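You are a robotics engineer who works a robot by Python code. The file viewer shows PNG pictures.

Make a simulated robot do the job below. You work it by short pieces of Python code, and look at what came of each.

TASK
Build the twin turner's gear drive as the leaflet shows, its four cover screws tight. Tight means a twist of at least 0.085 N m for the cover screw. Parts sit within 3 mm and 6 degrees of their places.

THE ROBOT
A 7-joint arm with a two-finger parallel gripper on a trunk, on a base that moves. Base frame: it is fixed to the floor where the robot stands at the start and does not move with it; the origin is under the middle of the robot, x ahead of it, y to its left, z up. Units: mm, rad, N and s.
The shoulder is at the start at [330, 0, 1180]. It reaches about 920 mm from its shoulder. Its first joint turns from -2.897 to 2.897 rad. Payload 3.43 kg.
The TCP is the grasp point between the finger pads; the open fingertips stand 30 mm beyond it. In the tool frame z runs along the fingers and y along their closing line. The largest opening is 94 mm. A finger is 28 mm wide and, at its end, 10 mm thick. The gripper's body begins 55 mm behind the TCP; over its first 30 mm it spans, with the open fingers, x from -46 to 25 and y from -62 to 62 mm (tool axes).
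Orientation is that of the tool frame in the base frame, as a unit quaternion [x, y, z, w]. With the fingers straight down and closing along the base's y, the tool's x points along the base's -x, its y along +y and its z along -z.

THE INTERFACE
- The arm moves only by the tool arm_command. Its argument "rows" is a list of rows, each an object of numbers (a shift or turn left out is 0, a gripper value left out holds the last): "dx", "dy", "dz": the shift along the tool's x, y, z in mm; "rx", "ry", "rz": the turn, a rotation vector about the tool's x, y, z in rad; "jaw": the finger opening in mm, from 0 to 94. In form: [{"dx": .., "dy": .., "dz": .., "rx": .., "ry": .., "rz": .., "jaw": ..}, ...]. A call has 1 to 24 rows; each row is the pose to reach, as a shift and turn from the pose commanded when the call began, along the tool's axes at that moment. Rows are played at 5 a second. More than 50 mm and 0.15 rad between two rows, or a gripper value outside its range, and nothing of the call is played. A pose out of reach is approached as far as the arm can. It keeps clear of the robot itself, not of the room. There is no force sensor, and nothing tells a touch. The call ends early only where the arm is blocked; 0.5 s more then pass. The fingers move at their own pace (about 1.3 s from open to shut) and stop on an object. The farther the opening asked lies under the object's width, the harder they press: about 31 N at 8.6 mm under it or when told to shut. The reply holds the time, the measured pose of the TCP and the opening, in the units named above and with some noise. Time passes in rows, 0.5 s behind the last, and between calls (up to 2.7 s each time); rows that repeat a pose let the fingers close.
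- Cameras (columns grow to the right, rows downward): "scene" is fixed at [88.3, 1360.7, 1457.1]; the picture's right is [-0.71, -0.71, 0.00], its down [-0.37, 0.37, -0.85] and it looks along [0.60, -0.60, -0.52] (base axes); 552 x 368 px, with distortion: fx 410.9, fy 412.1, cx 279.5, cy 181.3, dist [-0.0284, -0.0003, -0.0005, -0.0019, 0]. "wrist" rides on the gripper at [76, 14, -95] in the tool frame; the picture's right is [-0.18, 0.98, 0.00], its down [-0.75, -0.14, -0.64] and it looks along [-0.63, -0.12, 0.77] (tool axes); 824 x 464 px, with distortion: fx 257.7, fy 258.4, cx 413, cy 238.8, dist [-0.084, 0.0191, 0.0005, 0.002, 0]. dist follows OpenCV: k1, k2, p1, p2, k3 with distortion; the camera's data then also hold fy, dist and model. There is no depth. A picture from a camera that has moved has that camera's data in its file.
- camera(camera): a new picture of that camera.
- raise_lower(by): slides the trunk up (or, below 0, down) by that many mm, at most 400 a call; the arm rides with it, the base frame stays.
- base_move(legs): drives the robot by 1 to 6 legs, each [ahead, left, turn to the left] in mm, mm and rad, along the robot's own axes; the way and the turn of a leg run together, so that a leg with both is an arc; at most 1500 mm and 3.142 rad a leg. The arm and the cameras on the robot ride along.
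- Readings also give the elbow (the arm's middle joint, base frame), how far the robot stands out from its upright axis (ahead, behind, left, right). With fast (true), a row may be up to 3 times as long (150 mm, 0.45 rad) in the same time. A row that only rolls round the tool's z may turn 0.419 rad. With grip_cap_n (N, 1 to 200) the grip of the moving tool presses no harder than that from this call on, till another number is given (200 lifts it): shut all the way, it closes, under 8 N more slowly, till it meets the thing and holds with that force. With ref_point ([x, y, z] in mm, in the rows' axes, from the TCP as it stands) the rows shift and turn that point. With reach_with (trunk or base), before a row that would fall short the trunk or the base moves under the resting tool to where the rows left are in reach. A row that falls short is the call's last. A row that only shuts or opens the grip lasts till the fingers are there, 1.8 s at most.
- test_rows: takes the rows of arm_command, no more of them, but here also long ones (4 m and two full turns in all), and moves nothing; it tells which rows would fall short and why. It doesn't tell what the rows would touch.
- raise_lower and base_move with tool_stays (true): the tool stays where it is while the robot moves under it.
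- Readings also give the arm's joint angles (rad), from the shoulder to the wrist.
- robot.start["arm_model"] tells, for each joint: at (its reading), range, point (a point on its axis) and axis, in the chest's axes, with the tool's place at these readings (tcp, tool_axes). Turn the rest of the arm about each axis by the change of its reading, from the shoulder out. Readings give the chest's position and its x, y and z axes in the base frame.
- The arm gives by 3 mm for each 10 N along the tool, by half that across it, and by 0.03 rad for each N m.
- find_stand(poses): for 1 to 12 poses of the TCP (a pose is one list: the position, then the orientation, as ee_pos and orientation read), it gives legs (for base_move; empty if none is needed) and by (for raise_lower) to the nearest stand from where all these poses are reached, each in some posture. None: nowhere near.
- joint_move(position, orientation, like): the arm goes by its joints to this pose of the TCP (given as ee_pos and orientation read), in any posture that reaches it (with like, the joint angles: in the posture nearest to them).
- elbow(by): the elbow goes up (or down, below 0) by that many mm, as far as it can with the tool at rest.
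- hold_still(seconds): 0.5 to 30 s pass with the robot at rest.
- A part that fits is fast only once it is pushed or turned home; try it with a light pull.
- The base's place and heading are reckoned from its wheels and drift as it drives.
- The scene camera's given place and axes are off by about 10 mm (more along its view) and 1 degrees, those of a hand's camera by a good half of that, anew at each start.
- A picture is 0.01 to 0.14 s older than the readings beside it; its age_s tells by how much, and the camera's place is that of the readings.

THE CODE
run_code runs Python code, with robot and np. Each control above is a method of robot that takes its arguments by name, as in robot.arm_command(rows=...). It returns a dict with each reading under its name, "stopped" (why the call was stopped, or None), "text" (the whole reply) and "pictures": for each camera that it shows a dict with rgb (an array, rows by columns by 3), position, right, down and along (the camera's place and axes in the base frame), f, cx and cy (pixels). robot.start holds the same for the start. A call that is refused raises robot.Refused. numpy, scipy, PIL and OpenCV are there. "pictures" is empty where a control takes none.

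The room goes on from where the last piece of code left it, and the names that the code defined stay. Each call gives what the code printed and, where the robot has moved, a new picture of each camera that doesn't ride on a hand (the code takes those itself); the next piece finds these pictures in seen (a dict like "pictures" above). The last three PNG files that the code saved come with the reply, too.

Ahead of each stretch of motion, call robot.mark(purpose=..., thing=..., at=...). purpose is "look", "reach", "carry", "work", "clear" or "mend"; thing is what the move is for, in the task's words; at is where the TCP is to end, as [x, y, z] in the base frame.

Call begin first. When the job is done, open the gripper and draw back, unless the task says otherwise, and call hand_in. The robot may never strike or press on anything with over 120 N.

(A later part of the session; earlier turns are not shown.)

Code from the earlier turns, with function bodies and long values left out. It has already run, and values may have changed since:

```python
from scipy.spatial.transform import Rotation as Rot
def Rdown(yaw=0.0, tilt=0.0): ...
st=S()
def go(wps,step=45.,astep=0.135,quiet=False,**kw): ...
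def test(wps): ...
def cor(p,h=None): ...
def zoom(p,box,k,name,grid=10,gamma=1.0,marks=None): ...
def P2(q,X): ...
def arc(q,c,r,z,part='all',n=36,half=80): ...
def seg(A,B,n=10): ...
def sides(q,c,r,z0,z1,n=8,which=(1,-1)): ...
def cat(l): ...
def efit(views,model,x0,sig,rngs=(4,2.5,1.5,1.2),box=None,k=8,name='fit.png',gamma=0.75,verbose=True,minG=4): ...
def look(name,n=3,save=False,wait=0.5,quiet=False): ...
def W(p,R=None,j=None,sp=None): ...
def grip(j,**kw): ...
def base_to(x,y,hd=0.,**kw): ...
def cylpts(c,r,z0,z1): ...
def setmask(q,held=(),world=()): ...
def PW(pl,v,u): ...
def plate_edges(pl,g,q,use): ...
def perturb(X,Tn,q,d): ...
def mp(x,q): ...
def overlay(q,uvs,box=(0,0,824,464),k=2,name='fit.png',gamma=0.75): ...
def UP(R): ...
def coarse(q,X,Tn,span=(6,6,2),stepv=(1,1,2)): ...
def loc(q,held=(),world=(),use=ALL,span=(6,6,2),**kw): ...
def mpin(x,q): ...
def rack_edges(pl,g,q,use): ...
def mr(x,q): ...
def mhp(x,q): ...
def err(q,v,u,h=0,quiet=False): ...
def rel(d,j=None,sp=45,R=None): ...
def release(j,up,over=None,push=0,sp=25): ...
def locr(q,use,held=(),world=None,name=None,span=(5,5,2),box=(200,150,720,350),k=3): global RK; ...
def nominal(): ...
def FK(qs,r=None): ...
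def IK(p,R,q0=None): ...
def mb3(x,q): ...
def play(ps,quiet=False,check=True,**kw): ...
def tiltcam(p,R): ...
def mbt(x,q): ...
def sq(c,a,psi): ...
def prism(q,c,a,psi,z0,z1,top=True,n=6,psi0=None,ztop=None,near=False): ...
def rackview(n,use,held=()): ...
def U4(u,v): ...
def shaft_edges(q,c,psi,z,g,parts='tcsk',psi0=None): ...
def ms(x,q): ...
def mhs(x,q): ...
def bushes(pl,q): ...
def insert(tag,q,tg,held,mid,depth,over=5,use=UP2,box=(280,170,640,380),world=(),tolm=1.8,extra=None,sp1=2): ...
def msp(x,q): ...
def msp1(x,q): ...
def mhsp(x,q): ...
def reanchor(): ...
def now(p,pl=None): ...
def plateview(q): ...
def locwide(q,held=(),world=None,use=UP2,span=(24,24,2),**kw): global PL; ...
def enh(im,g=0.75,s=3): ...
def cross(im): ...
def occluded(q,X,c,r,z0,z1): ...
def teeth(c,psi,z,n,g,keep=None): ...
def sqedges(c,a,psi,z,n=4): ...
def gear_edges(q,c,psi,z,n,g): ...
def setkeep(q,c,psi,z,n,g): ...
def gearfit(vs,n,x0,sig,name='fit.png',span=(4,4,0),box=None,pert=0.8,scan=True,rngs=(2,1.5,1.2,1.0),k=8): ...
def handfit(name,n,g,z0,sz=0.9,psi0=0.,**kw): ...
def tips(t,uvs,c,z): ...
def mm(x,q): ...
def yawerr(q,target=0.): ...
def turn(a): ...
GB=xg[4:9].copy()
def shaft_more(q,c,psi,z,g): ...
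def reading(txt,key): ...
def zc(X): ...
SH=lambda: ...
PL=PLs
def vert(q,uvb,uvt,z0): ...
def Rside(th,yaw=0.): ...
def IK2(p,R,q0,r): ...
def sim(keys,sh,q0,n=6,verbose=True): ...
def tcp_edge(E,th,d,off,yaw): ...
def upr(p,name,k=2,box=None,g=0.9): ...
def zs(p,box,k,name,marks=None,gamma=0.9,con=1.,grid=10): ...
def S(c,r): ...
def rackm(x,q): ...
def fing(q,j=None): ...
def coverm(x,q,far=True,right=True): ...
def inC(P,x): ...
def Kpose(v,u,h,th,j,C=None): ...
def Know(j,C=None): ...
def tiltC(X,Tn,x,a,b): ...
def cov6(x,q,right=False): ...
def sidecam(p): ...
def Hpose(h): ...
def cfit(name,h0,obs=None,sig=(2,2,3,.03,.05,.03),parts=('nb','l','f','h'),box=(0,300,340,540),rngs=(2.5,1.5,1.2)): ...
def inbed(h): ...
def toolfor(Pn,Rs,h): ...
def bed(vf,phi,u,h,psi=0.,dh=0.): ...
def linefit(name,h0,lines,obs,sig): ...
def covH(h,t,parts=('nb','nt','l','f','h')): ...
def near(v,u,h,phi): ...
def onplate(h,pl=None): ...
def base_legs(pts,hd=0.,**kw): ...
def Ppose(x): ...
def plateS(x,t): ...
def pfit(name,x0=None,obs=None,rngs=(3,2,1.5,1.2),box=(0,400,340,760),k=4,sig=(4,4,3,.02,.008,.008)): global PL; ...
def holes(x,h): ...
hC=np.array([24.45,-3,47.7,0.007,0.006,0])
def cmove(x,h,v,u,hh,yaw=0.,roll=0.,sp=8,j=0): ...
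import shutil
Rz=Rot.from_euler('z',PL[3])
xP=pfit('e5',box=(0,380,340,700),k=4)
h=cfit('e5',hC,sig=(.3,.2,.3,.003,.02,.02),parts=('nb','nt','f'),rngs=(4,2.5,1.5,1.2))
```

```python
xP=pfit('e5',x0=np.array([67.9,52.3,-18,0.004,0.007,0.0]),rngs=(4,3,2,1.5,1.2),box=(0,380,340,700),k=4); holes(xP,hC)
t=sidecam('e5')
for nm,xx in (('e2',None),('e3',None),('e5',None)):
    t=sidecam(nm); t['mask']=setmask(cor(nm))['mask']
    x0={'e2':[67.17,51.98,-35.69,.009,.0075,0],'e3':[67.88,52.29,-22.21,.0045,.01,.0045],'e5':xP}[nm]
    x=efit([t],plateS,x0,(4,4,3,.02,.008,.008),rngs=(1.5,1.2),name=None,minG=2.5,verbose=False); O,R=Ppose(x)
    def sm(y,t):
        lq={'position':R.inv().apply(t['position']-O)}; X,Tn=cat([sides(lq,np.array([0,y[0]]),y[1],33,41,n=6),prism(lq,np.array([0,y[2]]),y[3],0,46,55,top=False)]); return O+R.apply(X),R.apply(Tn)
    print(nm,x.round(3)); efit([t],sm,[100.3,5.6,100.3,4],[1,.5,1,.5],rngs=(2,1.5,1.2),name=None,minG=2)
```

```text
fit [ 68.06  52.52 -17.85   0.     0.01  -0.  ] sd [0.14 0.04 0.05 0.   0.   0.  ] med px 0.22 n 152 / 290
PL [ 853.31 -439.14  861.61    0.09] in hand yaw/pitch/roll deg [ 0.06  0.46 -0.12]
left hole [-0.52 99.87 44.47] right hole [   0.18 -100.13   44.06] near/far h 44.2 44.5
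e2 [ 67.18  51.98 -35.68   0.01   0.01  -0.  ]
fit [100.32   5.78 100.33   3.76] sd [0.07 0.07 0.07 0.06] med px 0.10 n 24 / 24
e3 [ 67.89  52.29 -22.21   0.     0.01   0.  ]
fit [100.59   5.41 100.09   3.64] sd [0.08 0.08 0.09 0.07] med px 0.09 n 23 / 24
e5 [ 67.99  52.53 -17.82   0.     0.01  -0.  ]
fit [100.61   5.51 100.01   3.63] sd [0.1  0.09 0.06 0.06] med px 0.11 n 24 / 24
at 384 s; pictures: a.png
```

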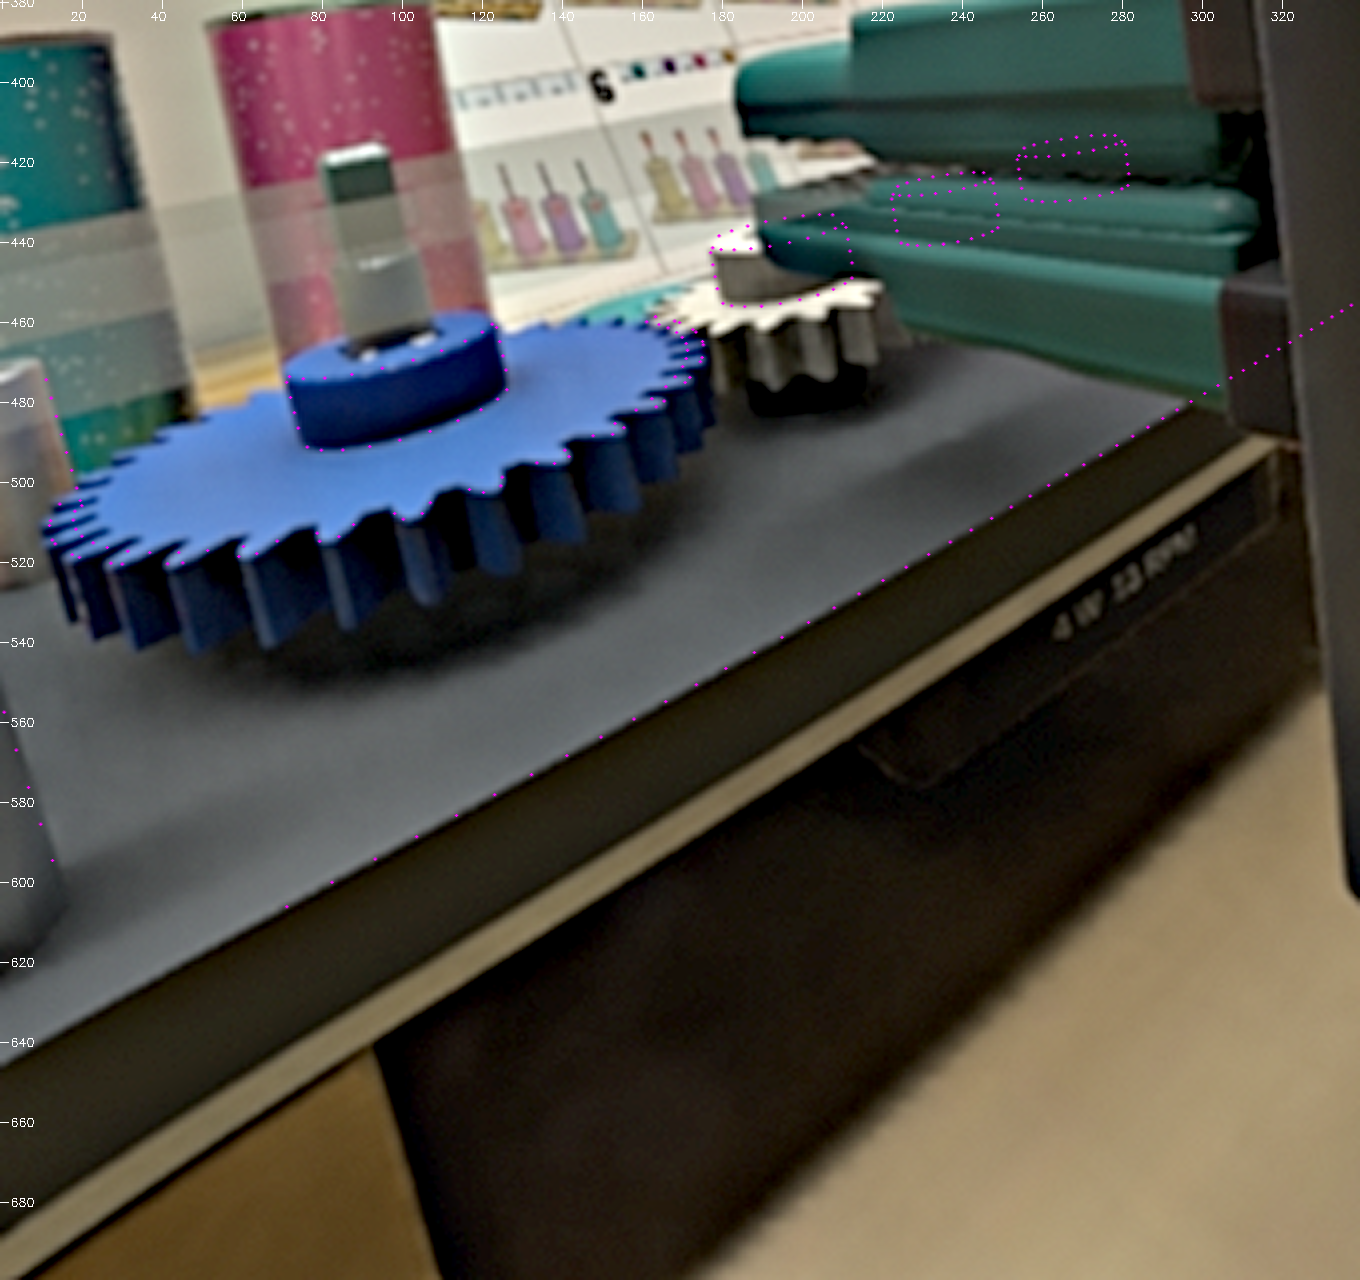

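```python
robot.mark(purpose='carry',thing='clear cover',at=[float(v) for v in st.p-[0,0,13]])
go([rel(Rz.apply([0.3,0.9,0]),sp=1),rel(Rz.apply([0.3,0.9,-5.5]),sp=1.9)])
q=look('e6',n=8,quiet=True); xP=pfit('e6',x0=np.array([67.9,51.8,-13.5,0.002,0.01,0.0]),rngs=(4,3,2,1.5,1.2),box=(0,380,340,700),k=4); holes(xP,hC)
zs('e6',(50,385,140,475),14,'b.png',con=2.5)
```

```text
t 385.2 tcp [ 783.5 -395.2  904.4] err [ 5.26  0.59 -1.04] rerr(mrad) [1.25 2.55 3.16] jaw 5.6 stop None
  q [-1.738, 0.351, 2.278, 2.1, 0.997, -0.764, 0.405] elbow [309.5, -202.9, 901.5] base [-31.2, -316.3, 0.009] trunk [-455.0, 155.0]
fit [ 66.9   51.75 -12.04   0.     0.01  -0.  ] sd [0.16 0.05 0.05 0.   0.   0.  ] med px 0.18 n 135 / 290
PL [ 853.6  -439.51  862.38    0.09] in hand yaw/pitch/roll deg [ 0.06  0.42 -0.09]
left hole [  0.7  100.66  38.67] right hole [  1.37 -99.34  38.34] near/far h 38.5 38.7
at 386 s; pictures: scene, a.png, b.png
```

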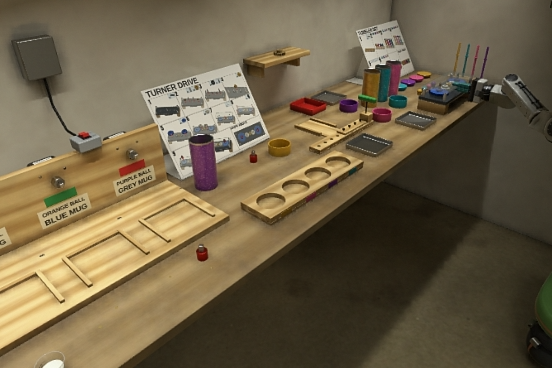

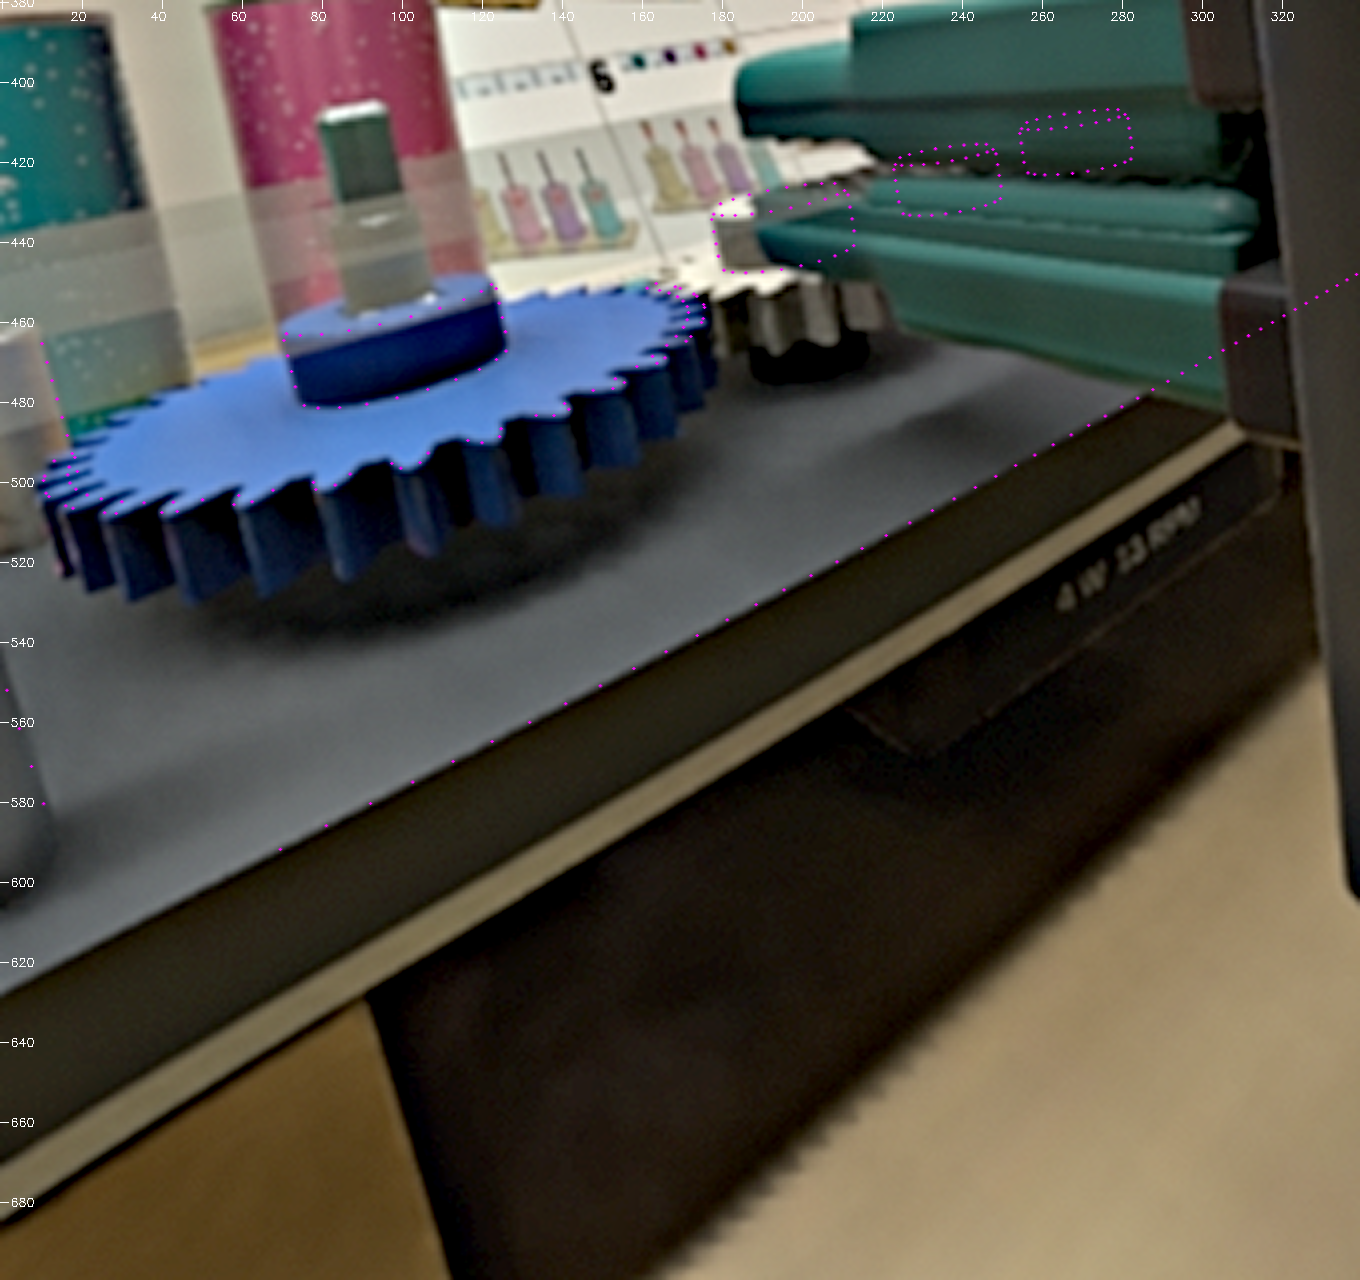

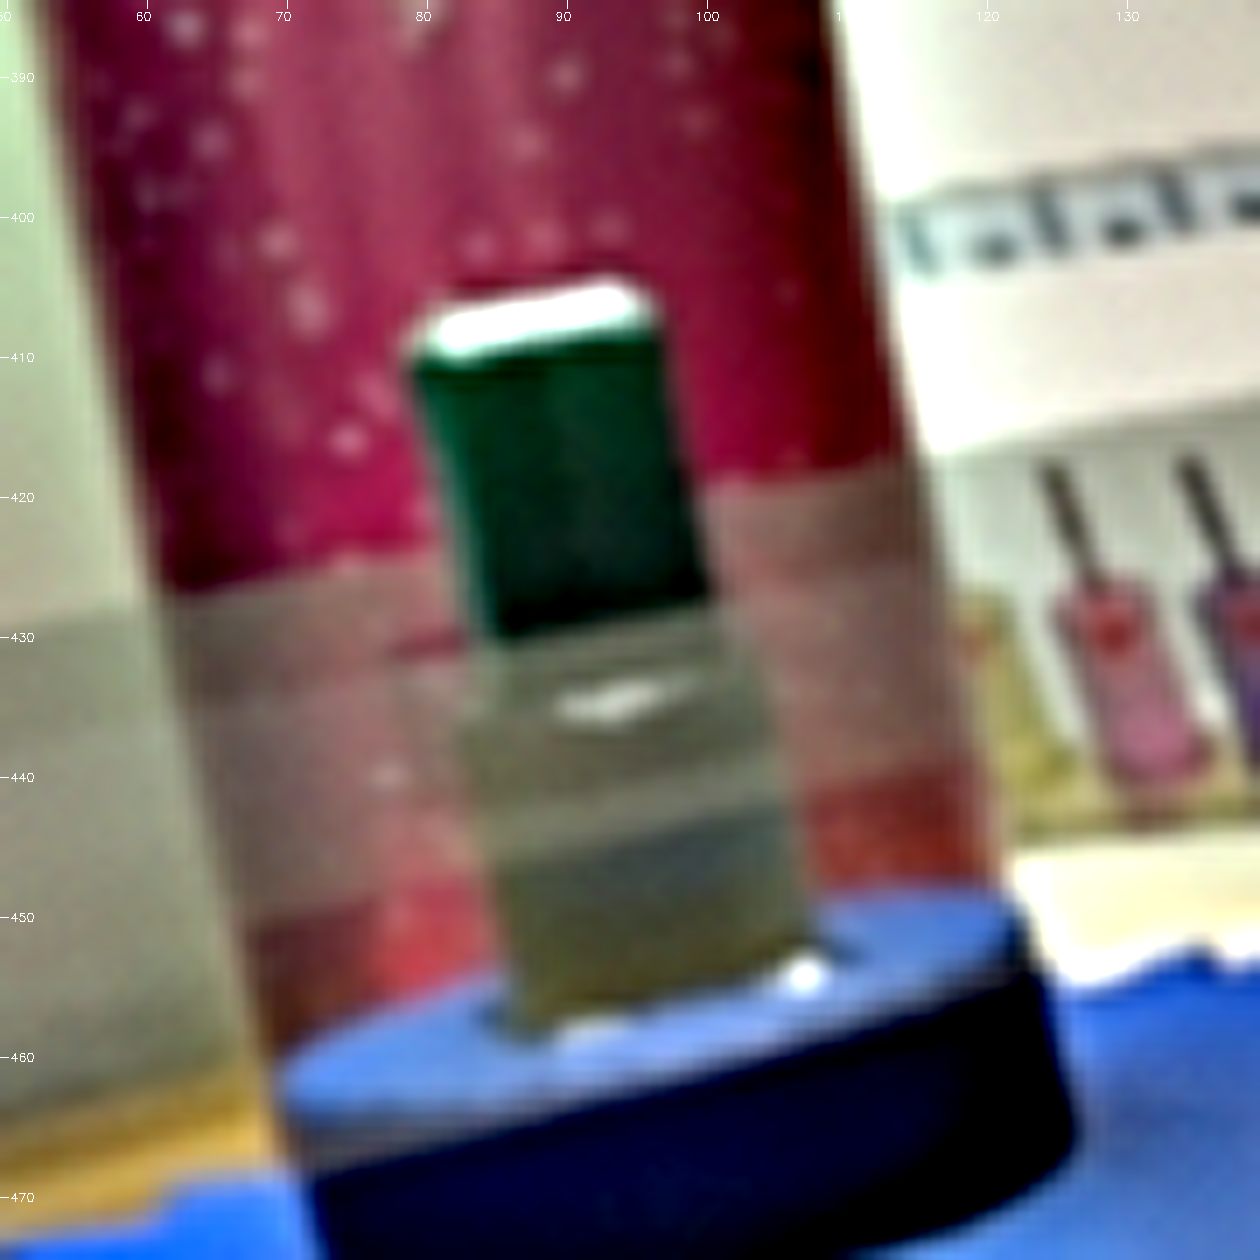

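```python
go([rel(Rz.apply([-0.6,-0.55,-3]),sp=2,R=turn(-0.0015)),rel(Rz.apply([-0.6,-0.55,-7.3]),sp=1.6)])
q=look('e7',n=8,quiet=True); xP=pfit('e7',x0=np.array([67.4,52.3,-5.5,0.003,0.01,0.0]),rngs=(4,3,2,1.5,1.2),box=(0,380,340,700),k=4); holes(xP,hC)
zs('e7',(50,375,140,465),14,'b.png',con=2.5)
```

```text
t 387.0 tcp [ 782.  -396.   897.4] err [ 4.31  0.39 -0.74] rerr(mrad) [0.3  1.51 3.62] jaw 5.6 stop None
  q [-1.738, 0.353, 2.288, 2.084, 1.023, -0.766, 0.375] elbow [306.7, -199.9, 906.1] base [-31.2, -316.3, 0.009] trunk [-455.0, 155.0]
fit [68.08 51.99 -5.93  0.    0.01  0.  ] sd [0.17 0.05 0.05 0.   0.   0.  ] med px 0.21 n 138 / 290
PL [ 852.9  -439.56  861.66    0.09] in hand yaw/pitch/roll deg [0.1  0.52 0.01]
left hole [ -0.44 100.43  32.55] right hole [  0.13 -99.57  32.59] near/far h 32.4 32.8
at 387 s; pictures: scene, a.png, b.png
```

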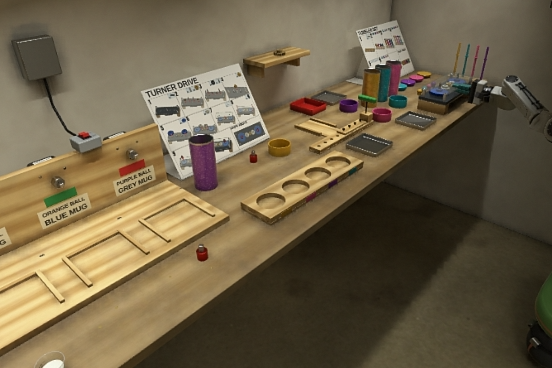

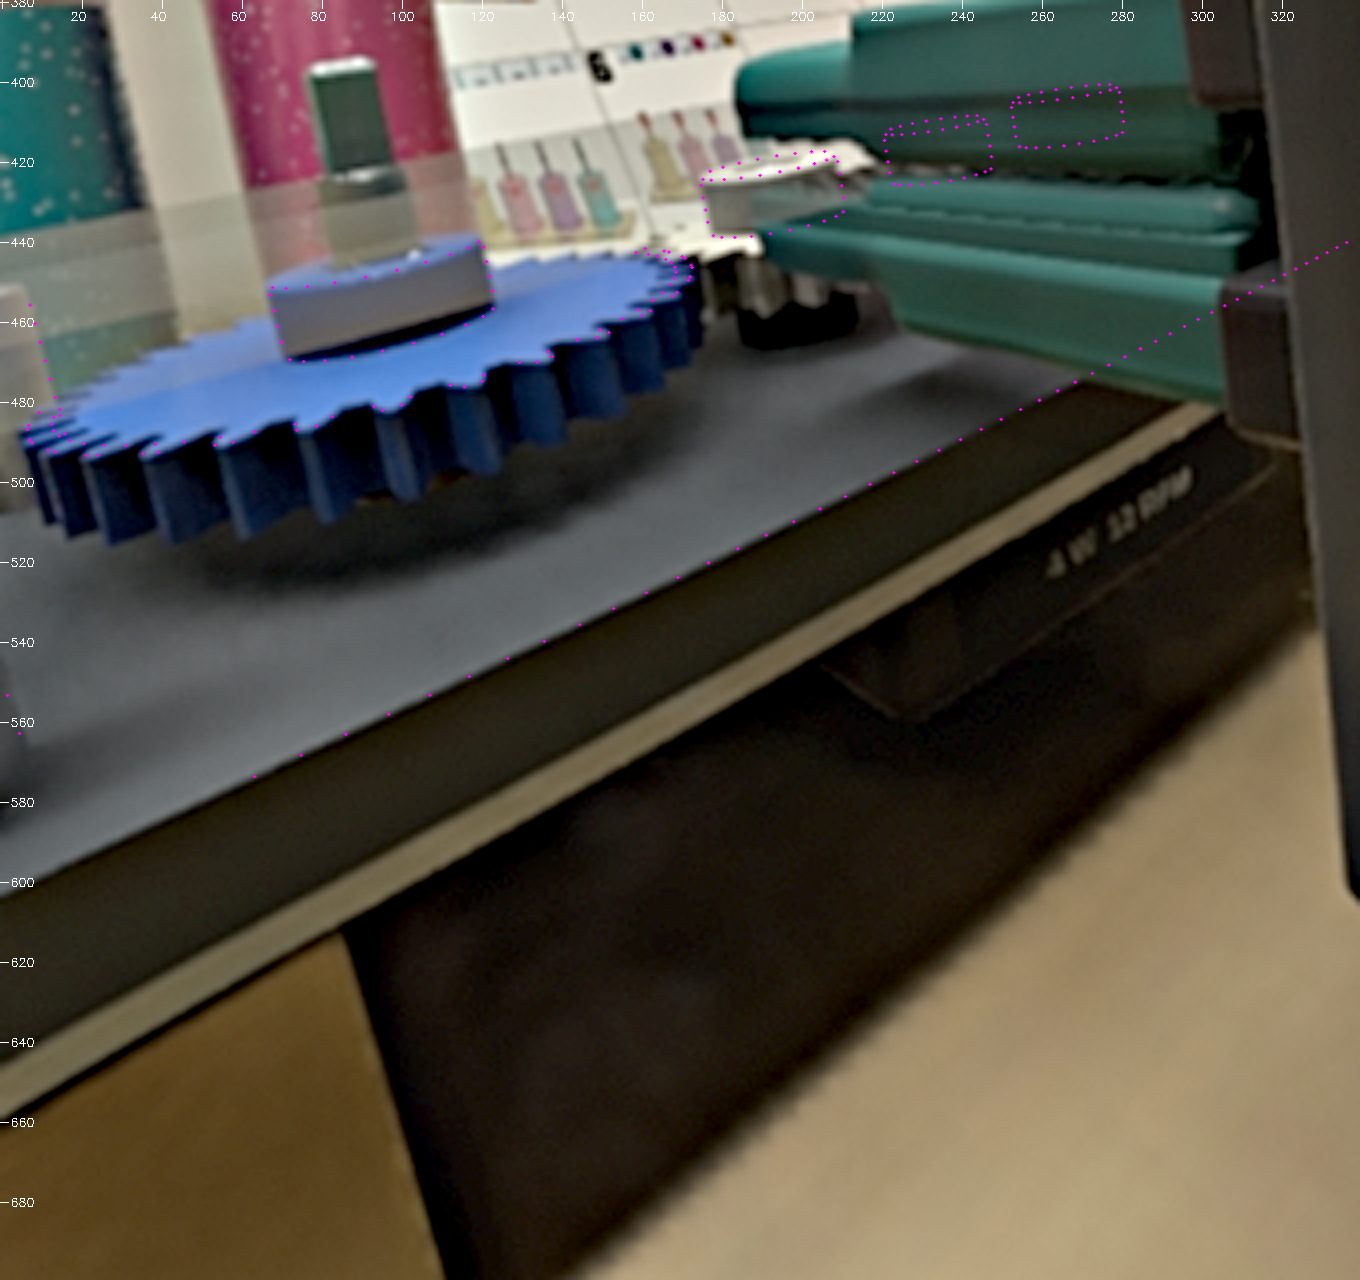

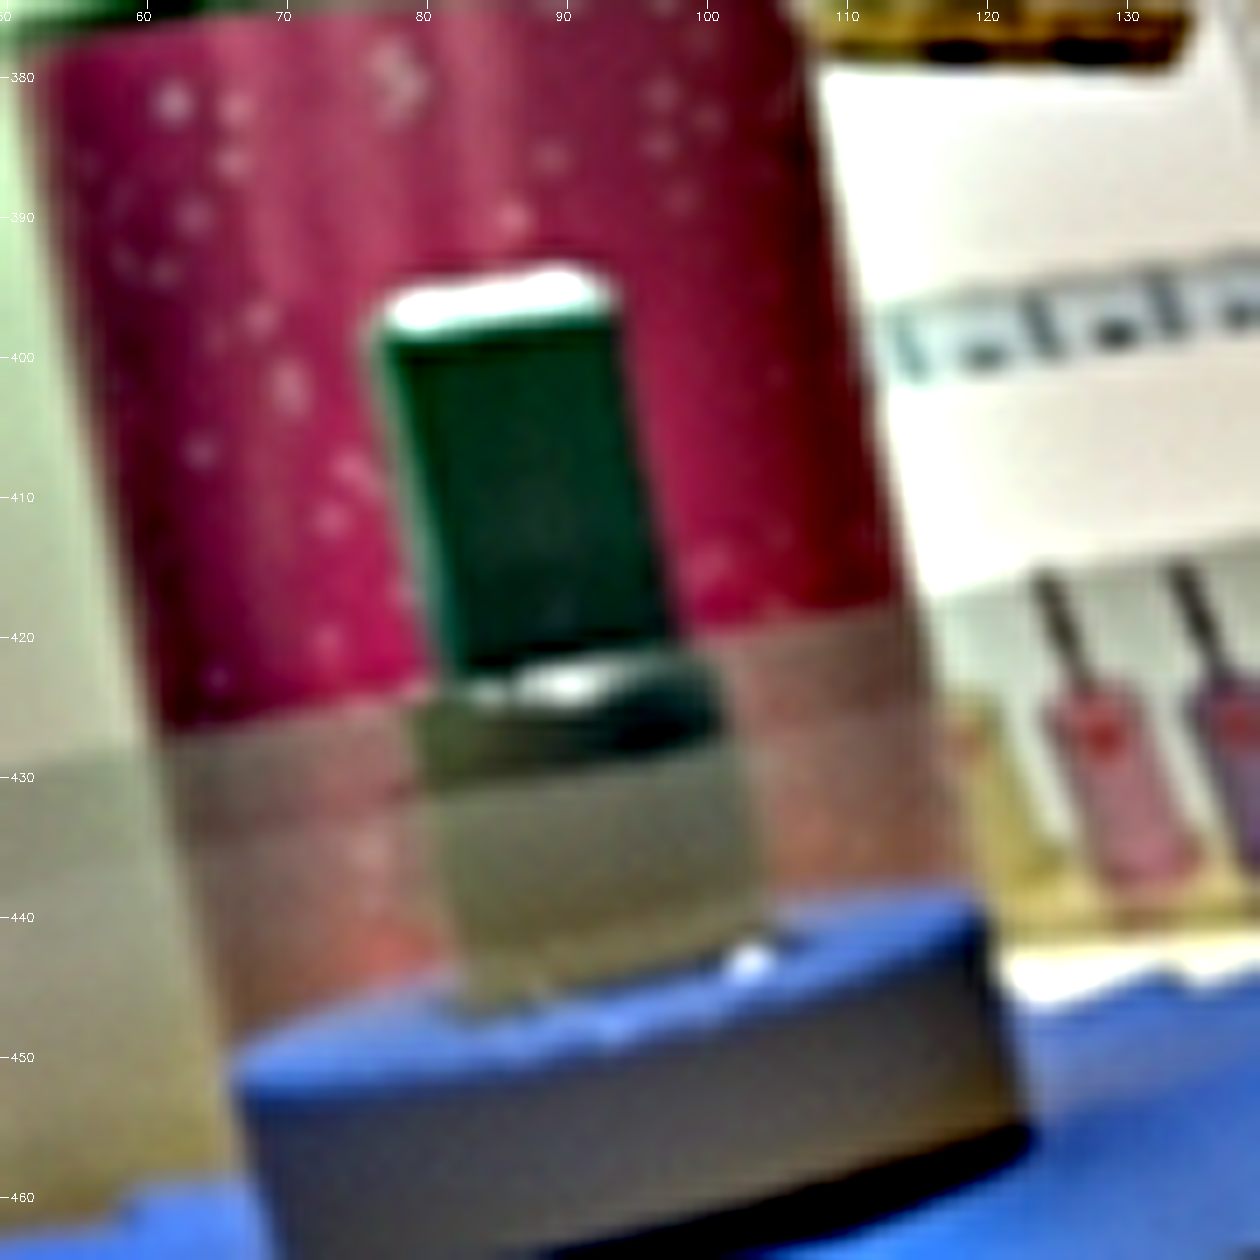

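```python
robot.mark(purpose='clear',thing='clear cover',at=[float(v) for v in st.p+Rz.apply([-50,30,55])])
grip(15,quiet=True)
go([rel(Rz.apply([-34,0,0]),15,12),rel(Rz.apply([-50,30,55]),20,25)])
q=look('e8',n=8,quiet=True); upr('e8','b.png',k=2)
```

```text
t 390.6 tcp [ 731.  -371.1  951.4] err [ 5.67 -0.36 -1.74] rerr(mrad) [ 2.24  3.58 -0.37] jaw 19.9 stop None
  q [-1.731, 0.557, 2.349, 2.349, 0.918, -0.955, 0.41] elbow [296.2, -133.3, 932.1] base [-31.2, -316.3, 0.009] trunk [-455.0, 155.0]
at 391 s; pictures: scene, b.png
```

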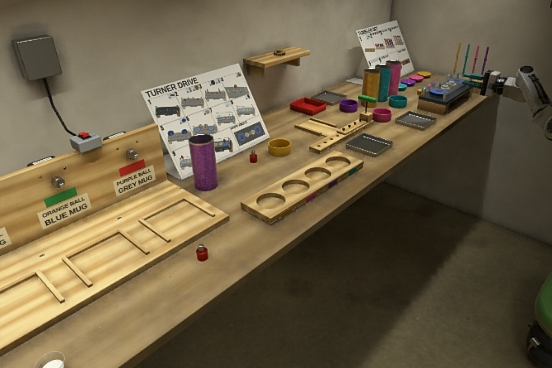

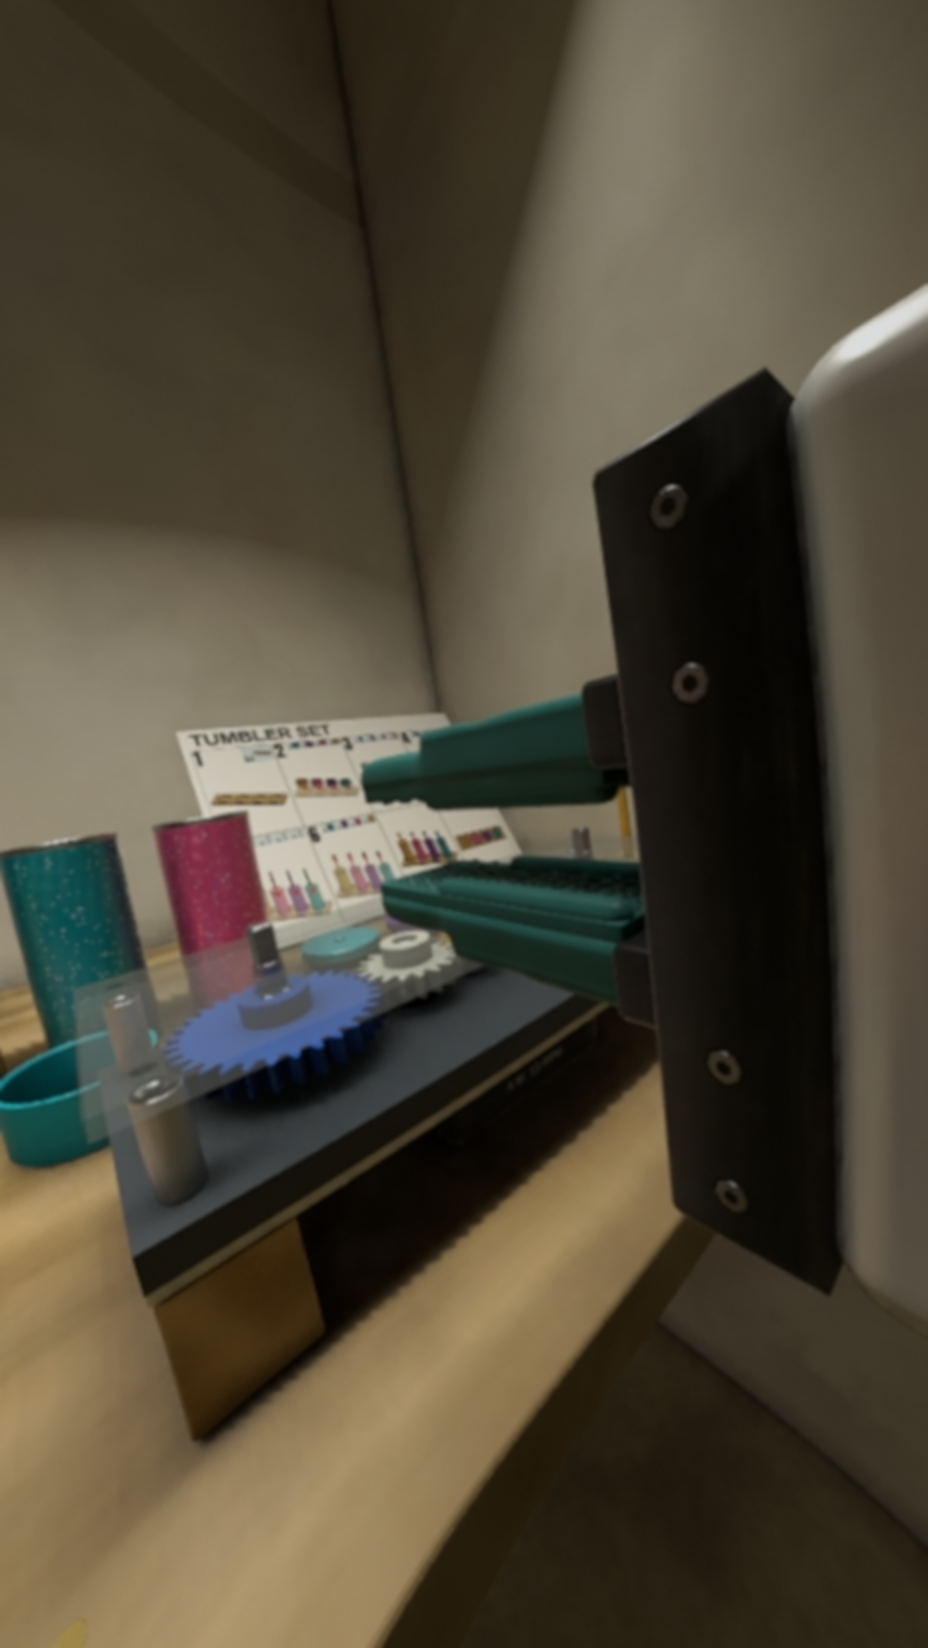

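```python
t=sidecam('e8'); t['mask']=setmask(cor('e8'))['mask']
def plateS2(x,t):
    O,R=Ppose(x); lq={'position':R.inv().apply(t['position']-O)}; o=[seg([-62.4,160,0],[-62.4,-60,0],50),seg([-58,165.1,0],[40,165.1,0],20)]
    for c in((47,150.),(-47,150.)): o+=[sides(lq,np.array(c),6.83,4,29,n=8),arc(lq,np.array(c),6.83,0,'near',n=14,half=70)]
    for (v,u),r in(((-0.2,100.6),13.7),((0,37.5),11.9)):
        c=np.array([v,u]); o+=[arc(lq,c,r,20.1,'near',n=20,half=70),sides(lq,c,r,22,28.5,n=4)]
    X,Tn=teeth(np.array([-0.3,100.5]),-0.002,20.1,32,GB[3:5]); k=X[:,0]<8; o+=[(X[k],Tn[k])]
    X,Tn=cat(o); return O+R.apply(X),R.apply(Tn)
x=efit([t],plateS2,[118,22,-60.5,0.002,0.009,0],(4,4,3,.02,.008,.008),rngs=(4,3,2,1.5,1.2),name=None,minG=2.5); O,R=Ppose(x)
def cv(y,t):
    lq={'position':R.inv().apply(t['position']-O)}; P=lambda v,u,h:[*PW([y[0],y[1],0,y[2]],v,u),y[3]+h]; L=y[4]; Wd=y[5]
    o=[seg(P(-Wd,L-2,0),P(-Wd,20,0),30),seg(P(-Wd,L-2,6),P(-Wd,20,6),30),seg(P(-Wd+3,L,6),P(Wd-3,L,6),20),seg(P(Wd,L-2,6),P(Wd,60,6),20)]
    X,Tn=cat(o); return O+R.apply(X),R.apply(Tn)
y=efit([t],cv,[0,0,0,32,165,62.4],[1.5,1.5,.01,.15,.3,.1],rngs=(2.5,1.5,1.2),name=None,minG=1.2); print(np.degrees(y[2]))
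zs(t,(20,440,260,680),6,'a.png',marks=[(P2(t,plateS2(x,t)[0]),(255,0,255)),(P2(t,cv(y,t)[0]),(255,255,0))],con=2,gamma=0.7)
zoom('s9',(440,150,760,300),5,'b.png',gamma=0.7)
zoom('b1',(20,190,130,290),10,'c.png',gamma=0.9)
```

```text
fit [117.3   22.96 -60.62   0.01   0.     0.  ] sd [0.18 0.05 0.1  0.   0.   0.  ] med px 0.18 n 184 / 224
fit [  0.3    0.94  -0.01  32.   165.04  62.39] sd [0.36 0.3  0.   0.13 0.29 0.09] med px 0.20 n 72 / 100
-0.43309847213554364
at 391 s; pictures: a.png, b.png, c.png
```

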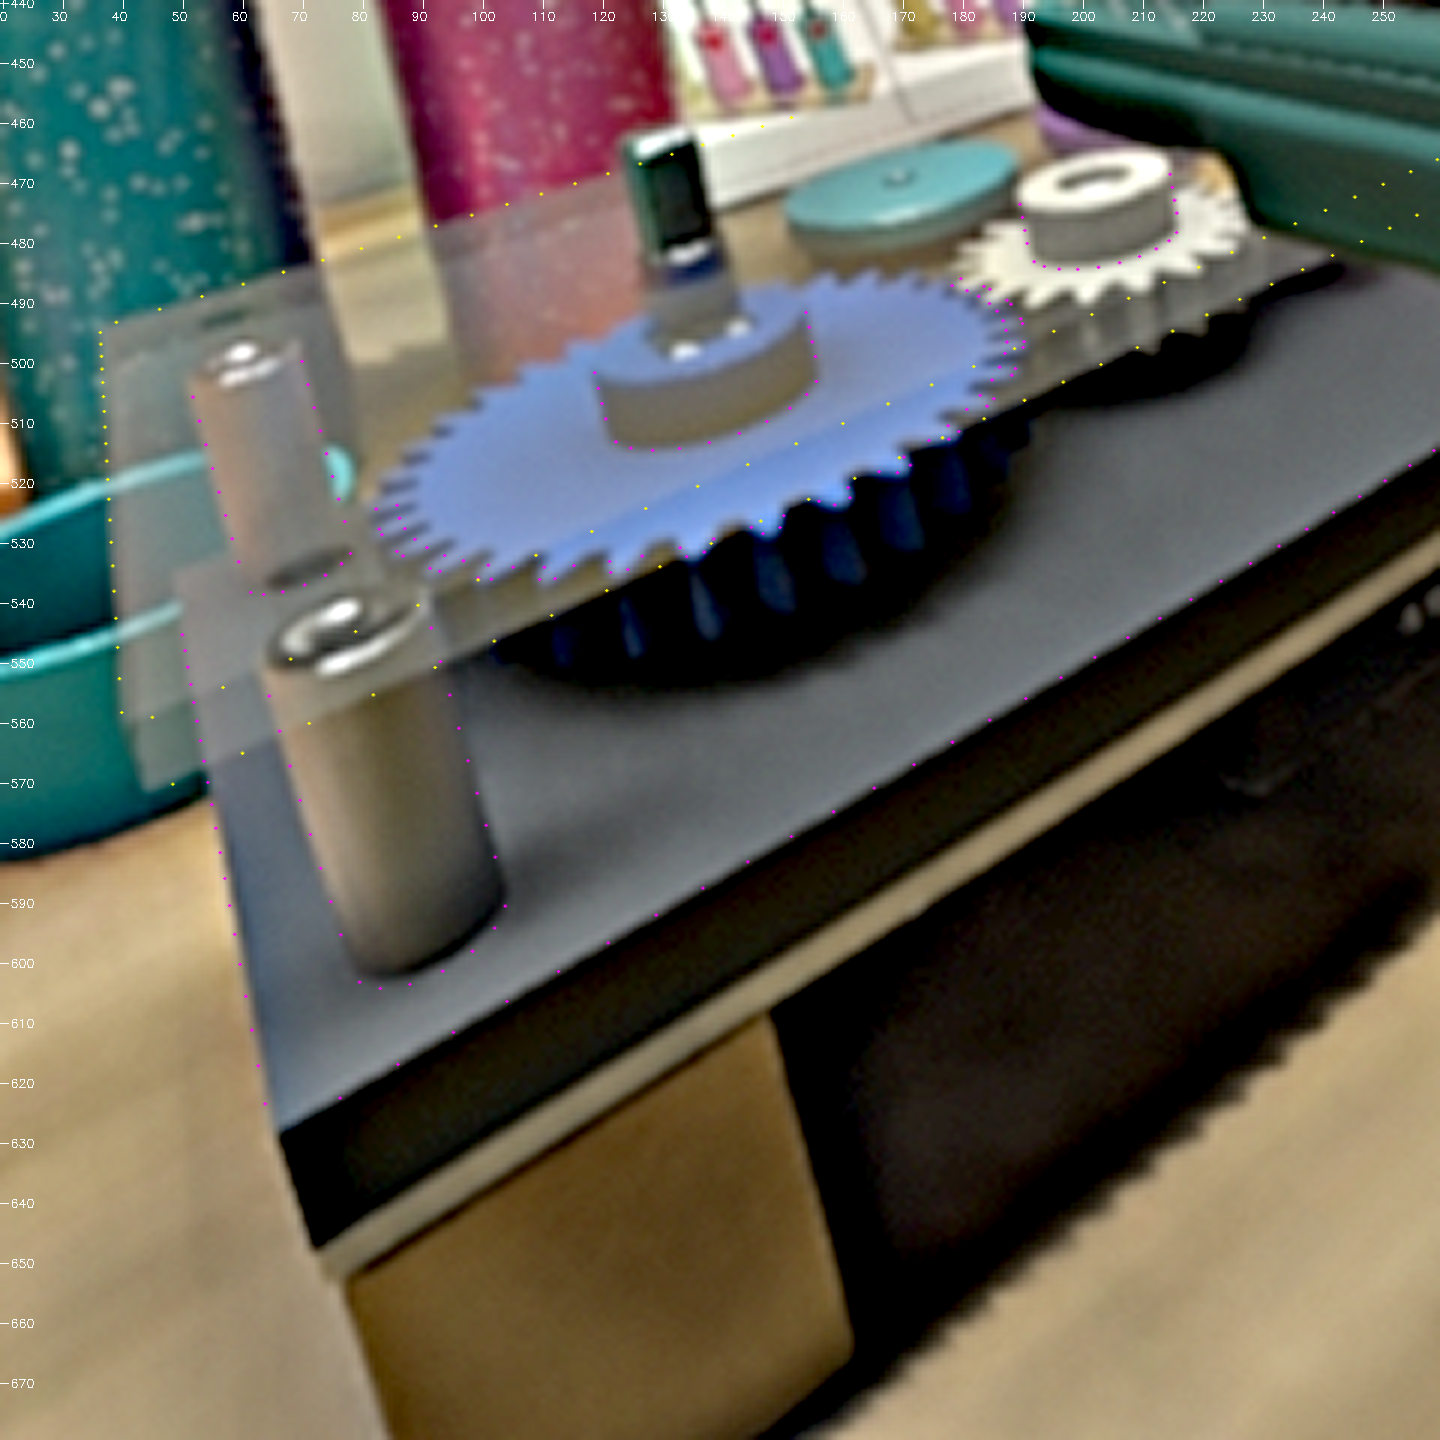

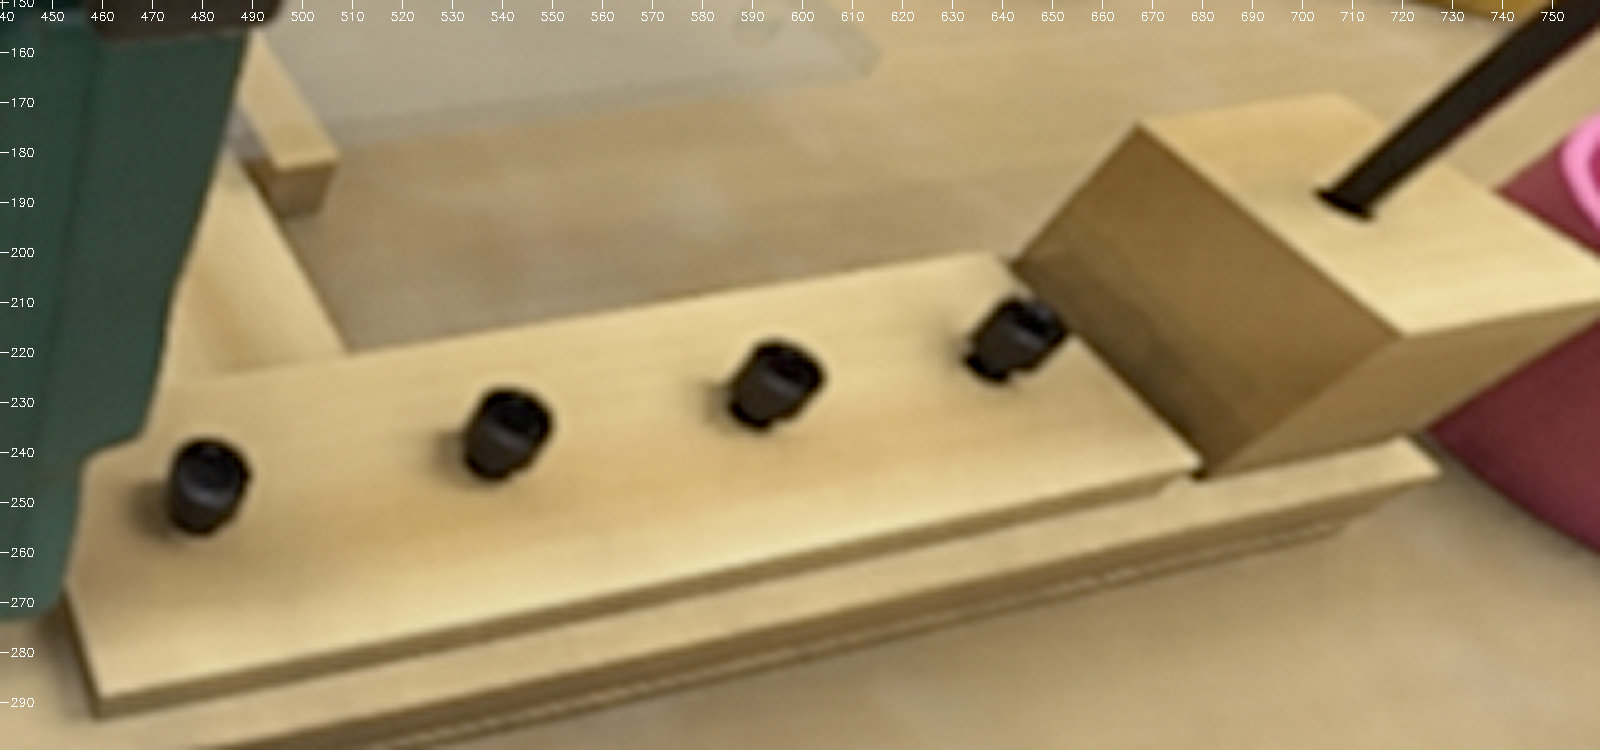

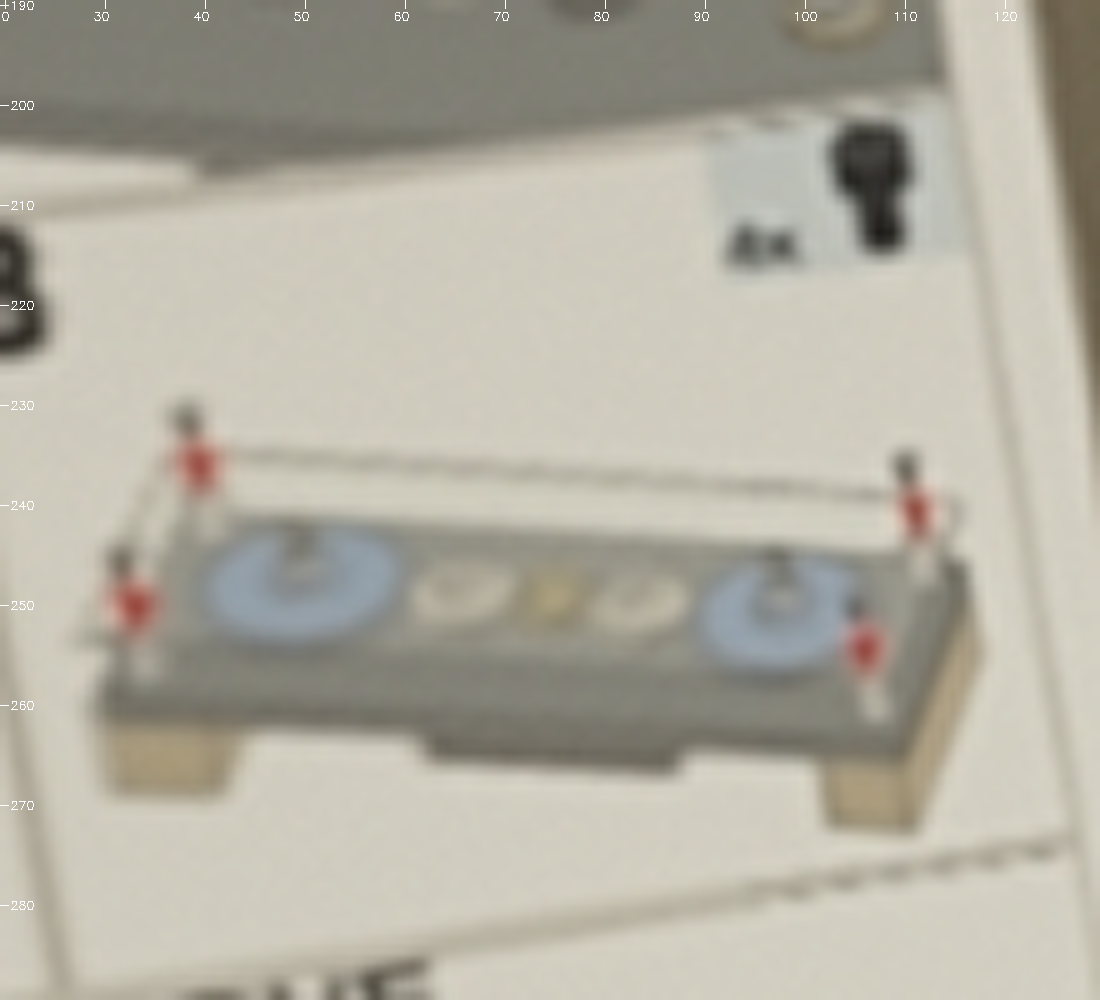

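```python
print(st.r['chest position'],st.p)
Rv=Rdown(0.085)
mid=Rot.from_rotvec((Rv*st.R.inv()).as_rotvec()*0.5)*st.R
keys=[((690,-240,990),mid),((600,-110,985),Rv)]
q2=sim(keys,st.r['chest position'],st.r['joint angles'],n=10)
test([(np.array(k[0],float),k[1],20) for k in keys])
sh=(660,-60,1261); r=dict(st.r); r['chest position']=list(sh); print('after',FK(q2,r)[2].round())
sim([((945,195,900),Rv),((945,195,857),Rv),((900,0,985),Rv)]+[(np.r_[PW(PL,v,u),z],Rv) for z in(935,1020) for v,u in((47,150),(-47,150),(-47,-150),(47,-150))],sh,q2)
```

```text
[299.2, -310.4, 1260.8] [ 725.33 -370.74  953.14]
[ 690 -240  990] q [-1.11  1.4   1.8   2.43 -0.47 -1.79 -0.7 ] err 1.6 elbow [ 491.    1. 1190.] J6 [ 559. -320. 1126.] [-0.67 -0.14 -0.73]
[ 600 -110  985] q [-1.63  1.34  1.61  2.07 -1.35 -1.64 -0.51] err 0.0 elbow [ 312.   52. 1174.] J6 [ 600. -110. 1190.] [-0.41 -0.91 -0.  ]
every row is in reach
after [961. 140. 985.]
[945 195 900] q [-1.75  1.26  1.77  1.92 -1.21 -1.5  -0.29] err 0.0 elbow [ 631.  291. 1140.] J6 [ 945.  195. 1105.] [-0.21 -0.98 -0.  ]
[945 195 857] q [-1.75  1.2   1.83  1.86 -1.14 -1.44 -0.27] err 0.0 elbow [ 631.  283. 1119.] J6 [ 945.  195. 1062.] [-0.18 -0.98 -0.  ]
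[900   0 985] q [-1.44  1.25  1.66  2.43 -1.29 -1.75 -1.05] err 0.2 elbow [ 738.  284. 1141.] J6 [ 900.    0. 1190.] [-0.82 -0.57  0.  ]
[ 887. -286.  935.] q [-0.37  1.12  1.66  2.17 -1.15 -1.75 -1.86] err 0.4 elbow [ 983.   27. 1098.] J6 [ 887. -286. 1140.] [-0.98  0.21  0.  ]
[ 793. -294.  935.] q [-0.2   1.03  1.7   2.33 -1.09 -1.85 -2.16] err 0.0 elbow [ 977.  -29. 1067.] J6 [ 793. -294. 1140.] [-0.87  0.49  0.  ]
[ 819. -593.  935.] q [ 0.59  1.17  1.35  1.3  -1.13 -1.66 -1.9 ] err 0.0 elbow [ 928. -281. 1125.] J6 [ 819. -593. 1140.] [-0.97  0.24 -0.  ]
[ 913. -585.  935.] q [ 0.5   1.2   1.33  1.16 -1.14 -1.63 -1.68] err 0.0 elbow [ 951. -256. 1136.] J6 [ 913. -585. 1140.] [-1.    0.02 -0.  ]
[ 887. -286. 1020.] q [-0.3   1.23  1.47  2.22 -1.35 -1.86 -1.95] err 0.0 elbow [1005.   10. 1140.] J6 [ 887. -286. 1225.] [-0.96  0.29  0.  ]
[ 793. -294. 1020.] q [-0.09  1.23  1.51  2.38 -1.37 -1.86 -2.33] err 0.0 elbow [1012.  -63. 1139.] J6 [ 793. -294. 1225.] [-0.78  0.62  0.  ]
[ 819. -593. 1020.] q [ 0.59  1.36  1.37  1.34 -1.32 -1.71 -1.96] err 0.0 elbow [ 945. -290. 1190.] J6 [ 819. -593. 1225.] [-0.95  0.3  -0.  ]
[ 913. -585. 1020.] q [ 0.49  1.38  1.37  1.21 -1.32 -1.69 -1.74] err 0.0 elbow [ 968. -260. 1197.] J6 [ 913. -585. 1225.] [-1.    0.08 -0.  ]
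at 391 s; pictures: scene
```

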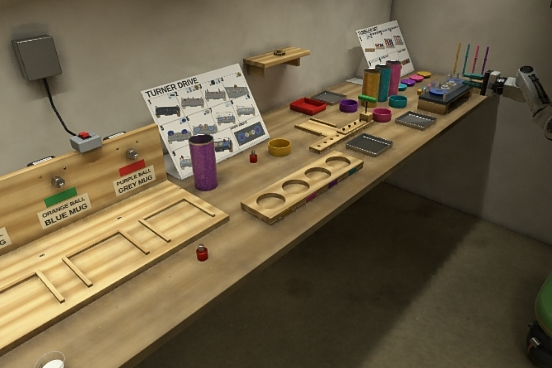

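```python
RK=np.r_[now([933.5,309.7,816.5]),PL[3]]; s1=PW(RK,0,-156); print(s1)
robot.mark(purpose='reach',thing='cover screw',at=[float(s1[0]),float(s1[1]),857])
nominal()
go([W((700,-235,990),mid,20),W((605,-70,985),Rv,20)])
base_to(300,-63,0.0)
go([W((s1[0],s1[1],900),Rv,20,30)])
q=look('f1',n=5,save=True)
```

```text
[943.61 195.12]
t 394.7 tcp [609.5 -70.9 981.4] err [ 4.5 -0.9 -3.6] rerr(mrad) [-5.99 -0.25  3.03] jaw 19.9 stop None
  q [-2.758, -0.997, 1.644, 2.354, 1.189, -2.016, 1.785] elbow [604.3, -390.2, 1061.6] base [-31.3, -316.3, 0.009] trunk [-455.0, 155.0]
t 398.0 tcp [939.9 176.6 981.4] err [ 2.77 -2.07 -2.52] rerr(mrad) [-2.26  3.92 -0.56] jaw 19.9 stop None
  q [-2.754, -0.993, 1.644, 2.356, 1.187, -2.014, 1.782] elbow [933.2, -143.7, 1059.5] base [301.1, -62.5, 0.006] trunk [-455.0, 155.0]
t 399.5 tcp [946.  192.6 899.7] err [ 2.39 -2.52 -0.3 ] rerr(mrad) [-2.25  5.91  5.03] jaw 19.9 stop None
  q [-2.738, -0.965, 1.426, 2.206, 1.002, -1.817, 1.693] elbow [921.4, -144.0, 1046.2] base [300.8, -62.7, 0.006] trunk [-455.0, 155.0]
f1 tool [945.35 193.12 898.33] off [ 1.73 -2.01 -1.67] [-2.54  6.44  5.98] yaw/tilt [-2.27  6.54 90.98] jaw 19.9
at 400 s; pictures: scene, f1.png
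```

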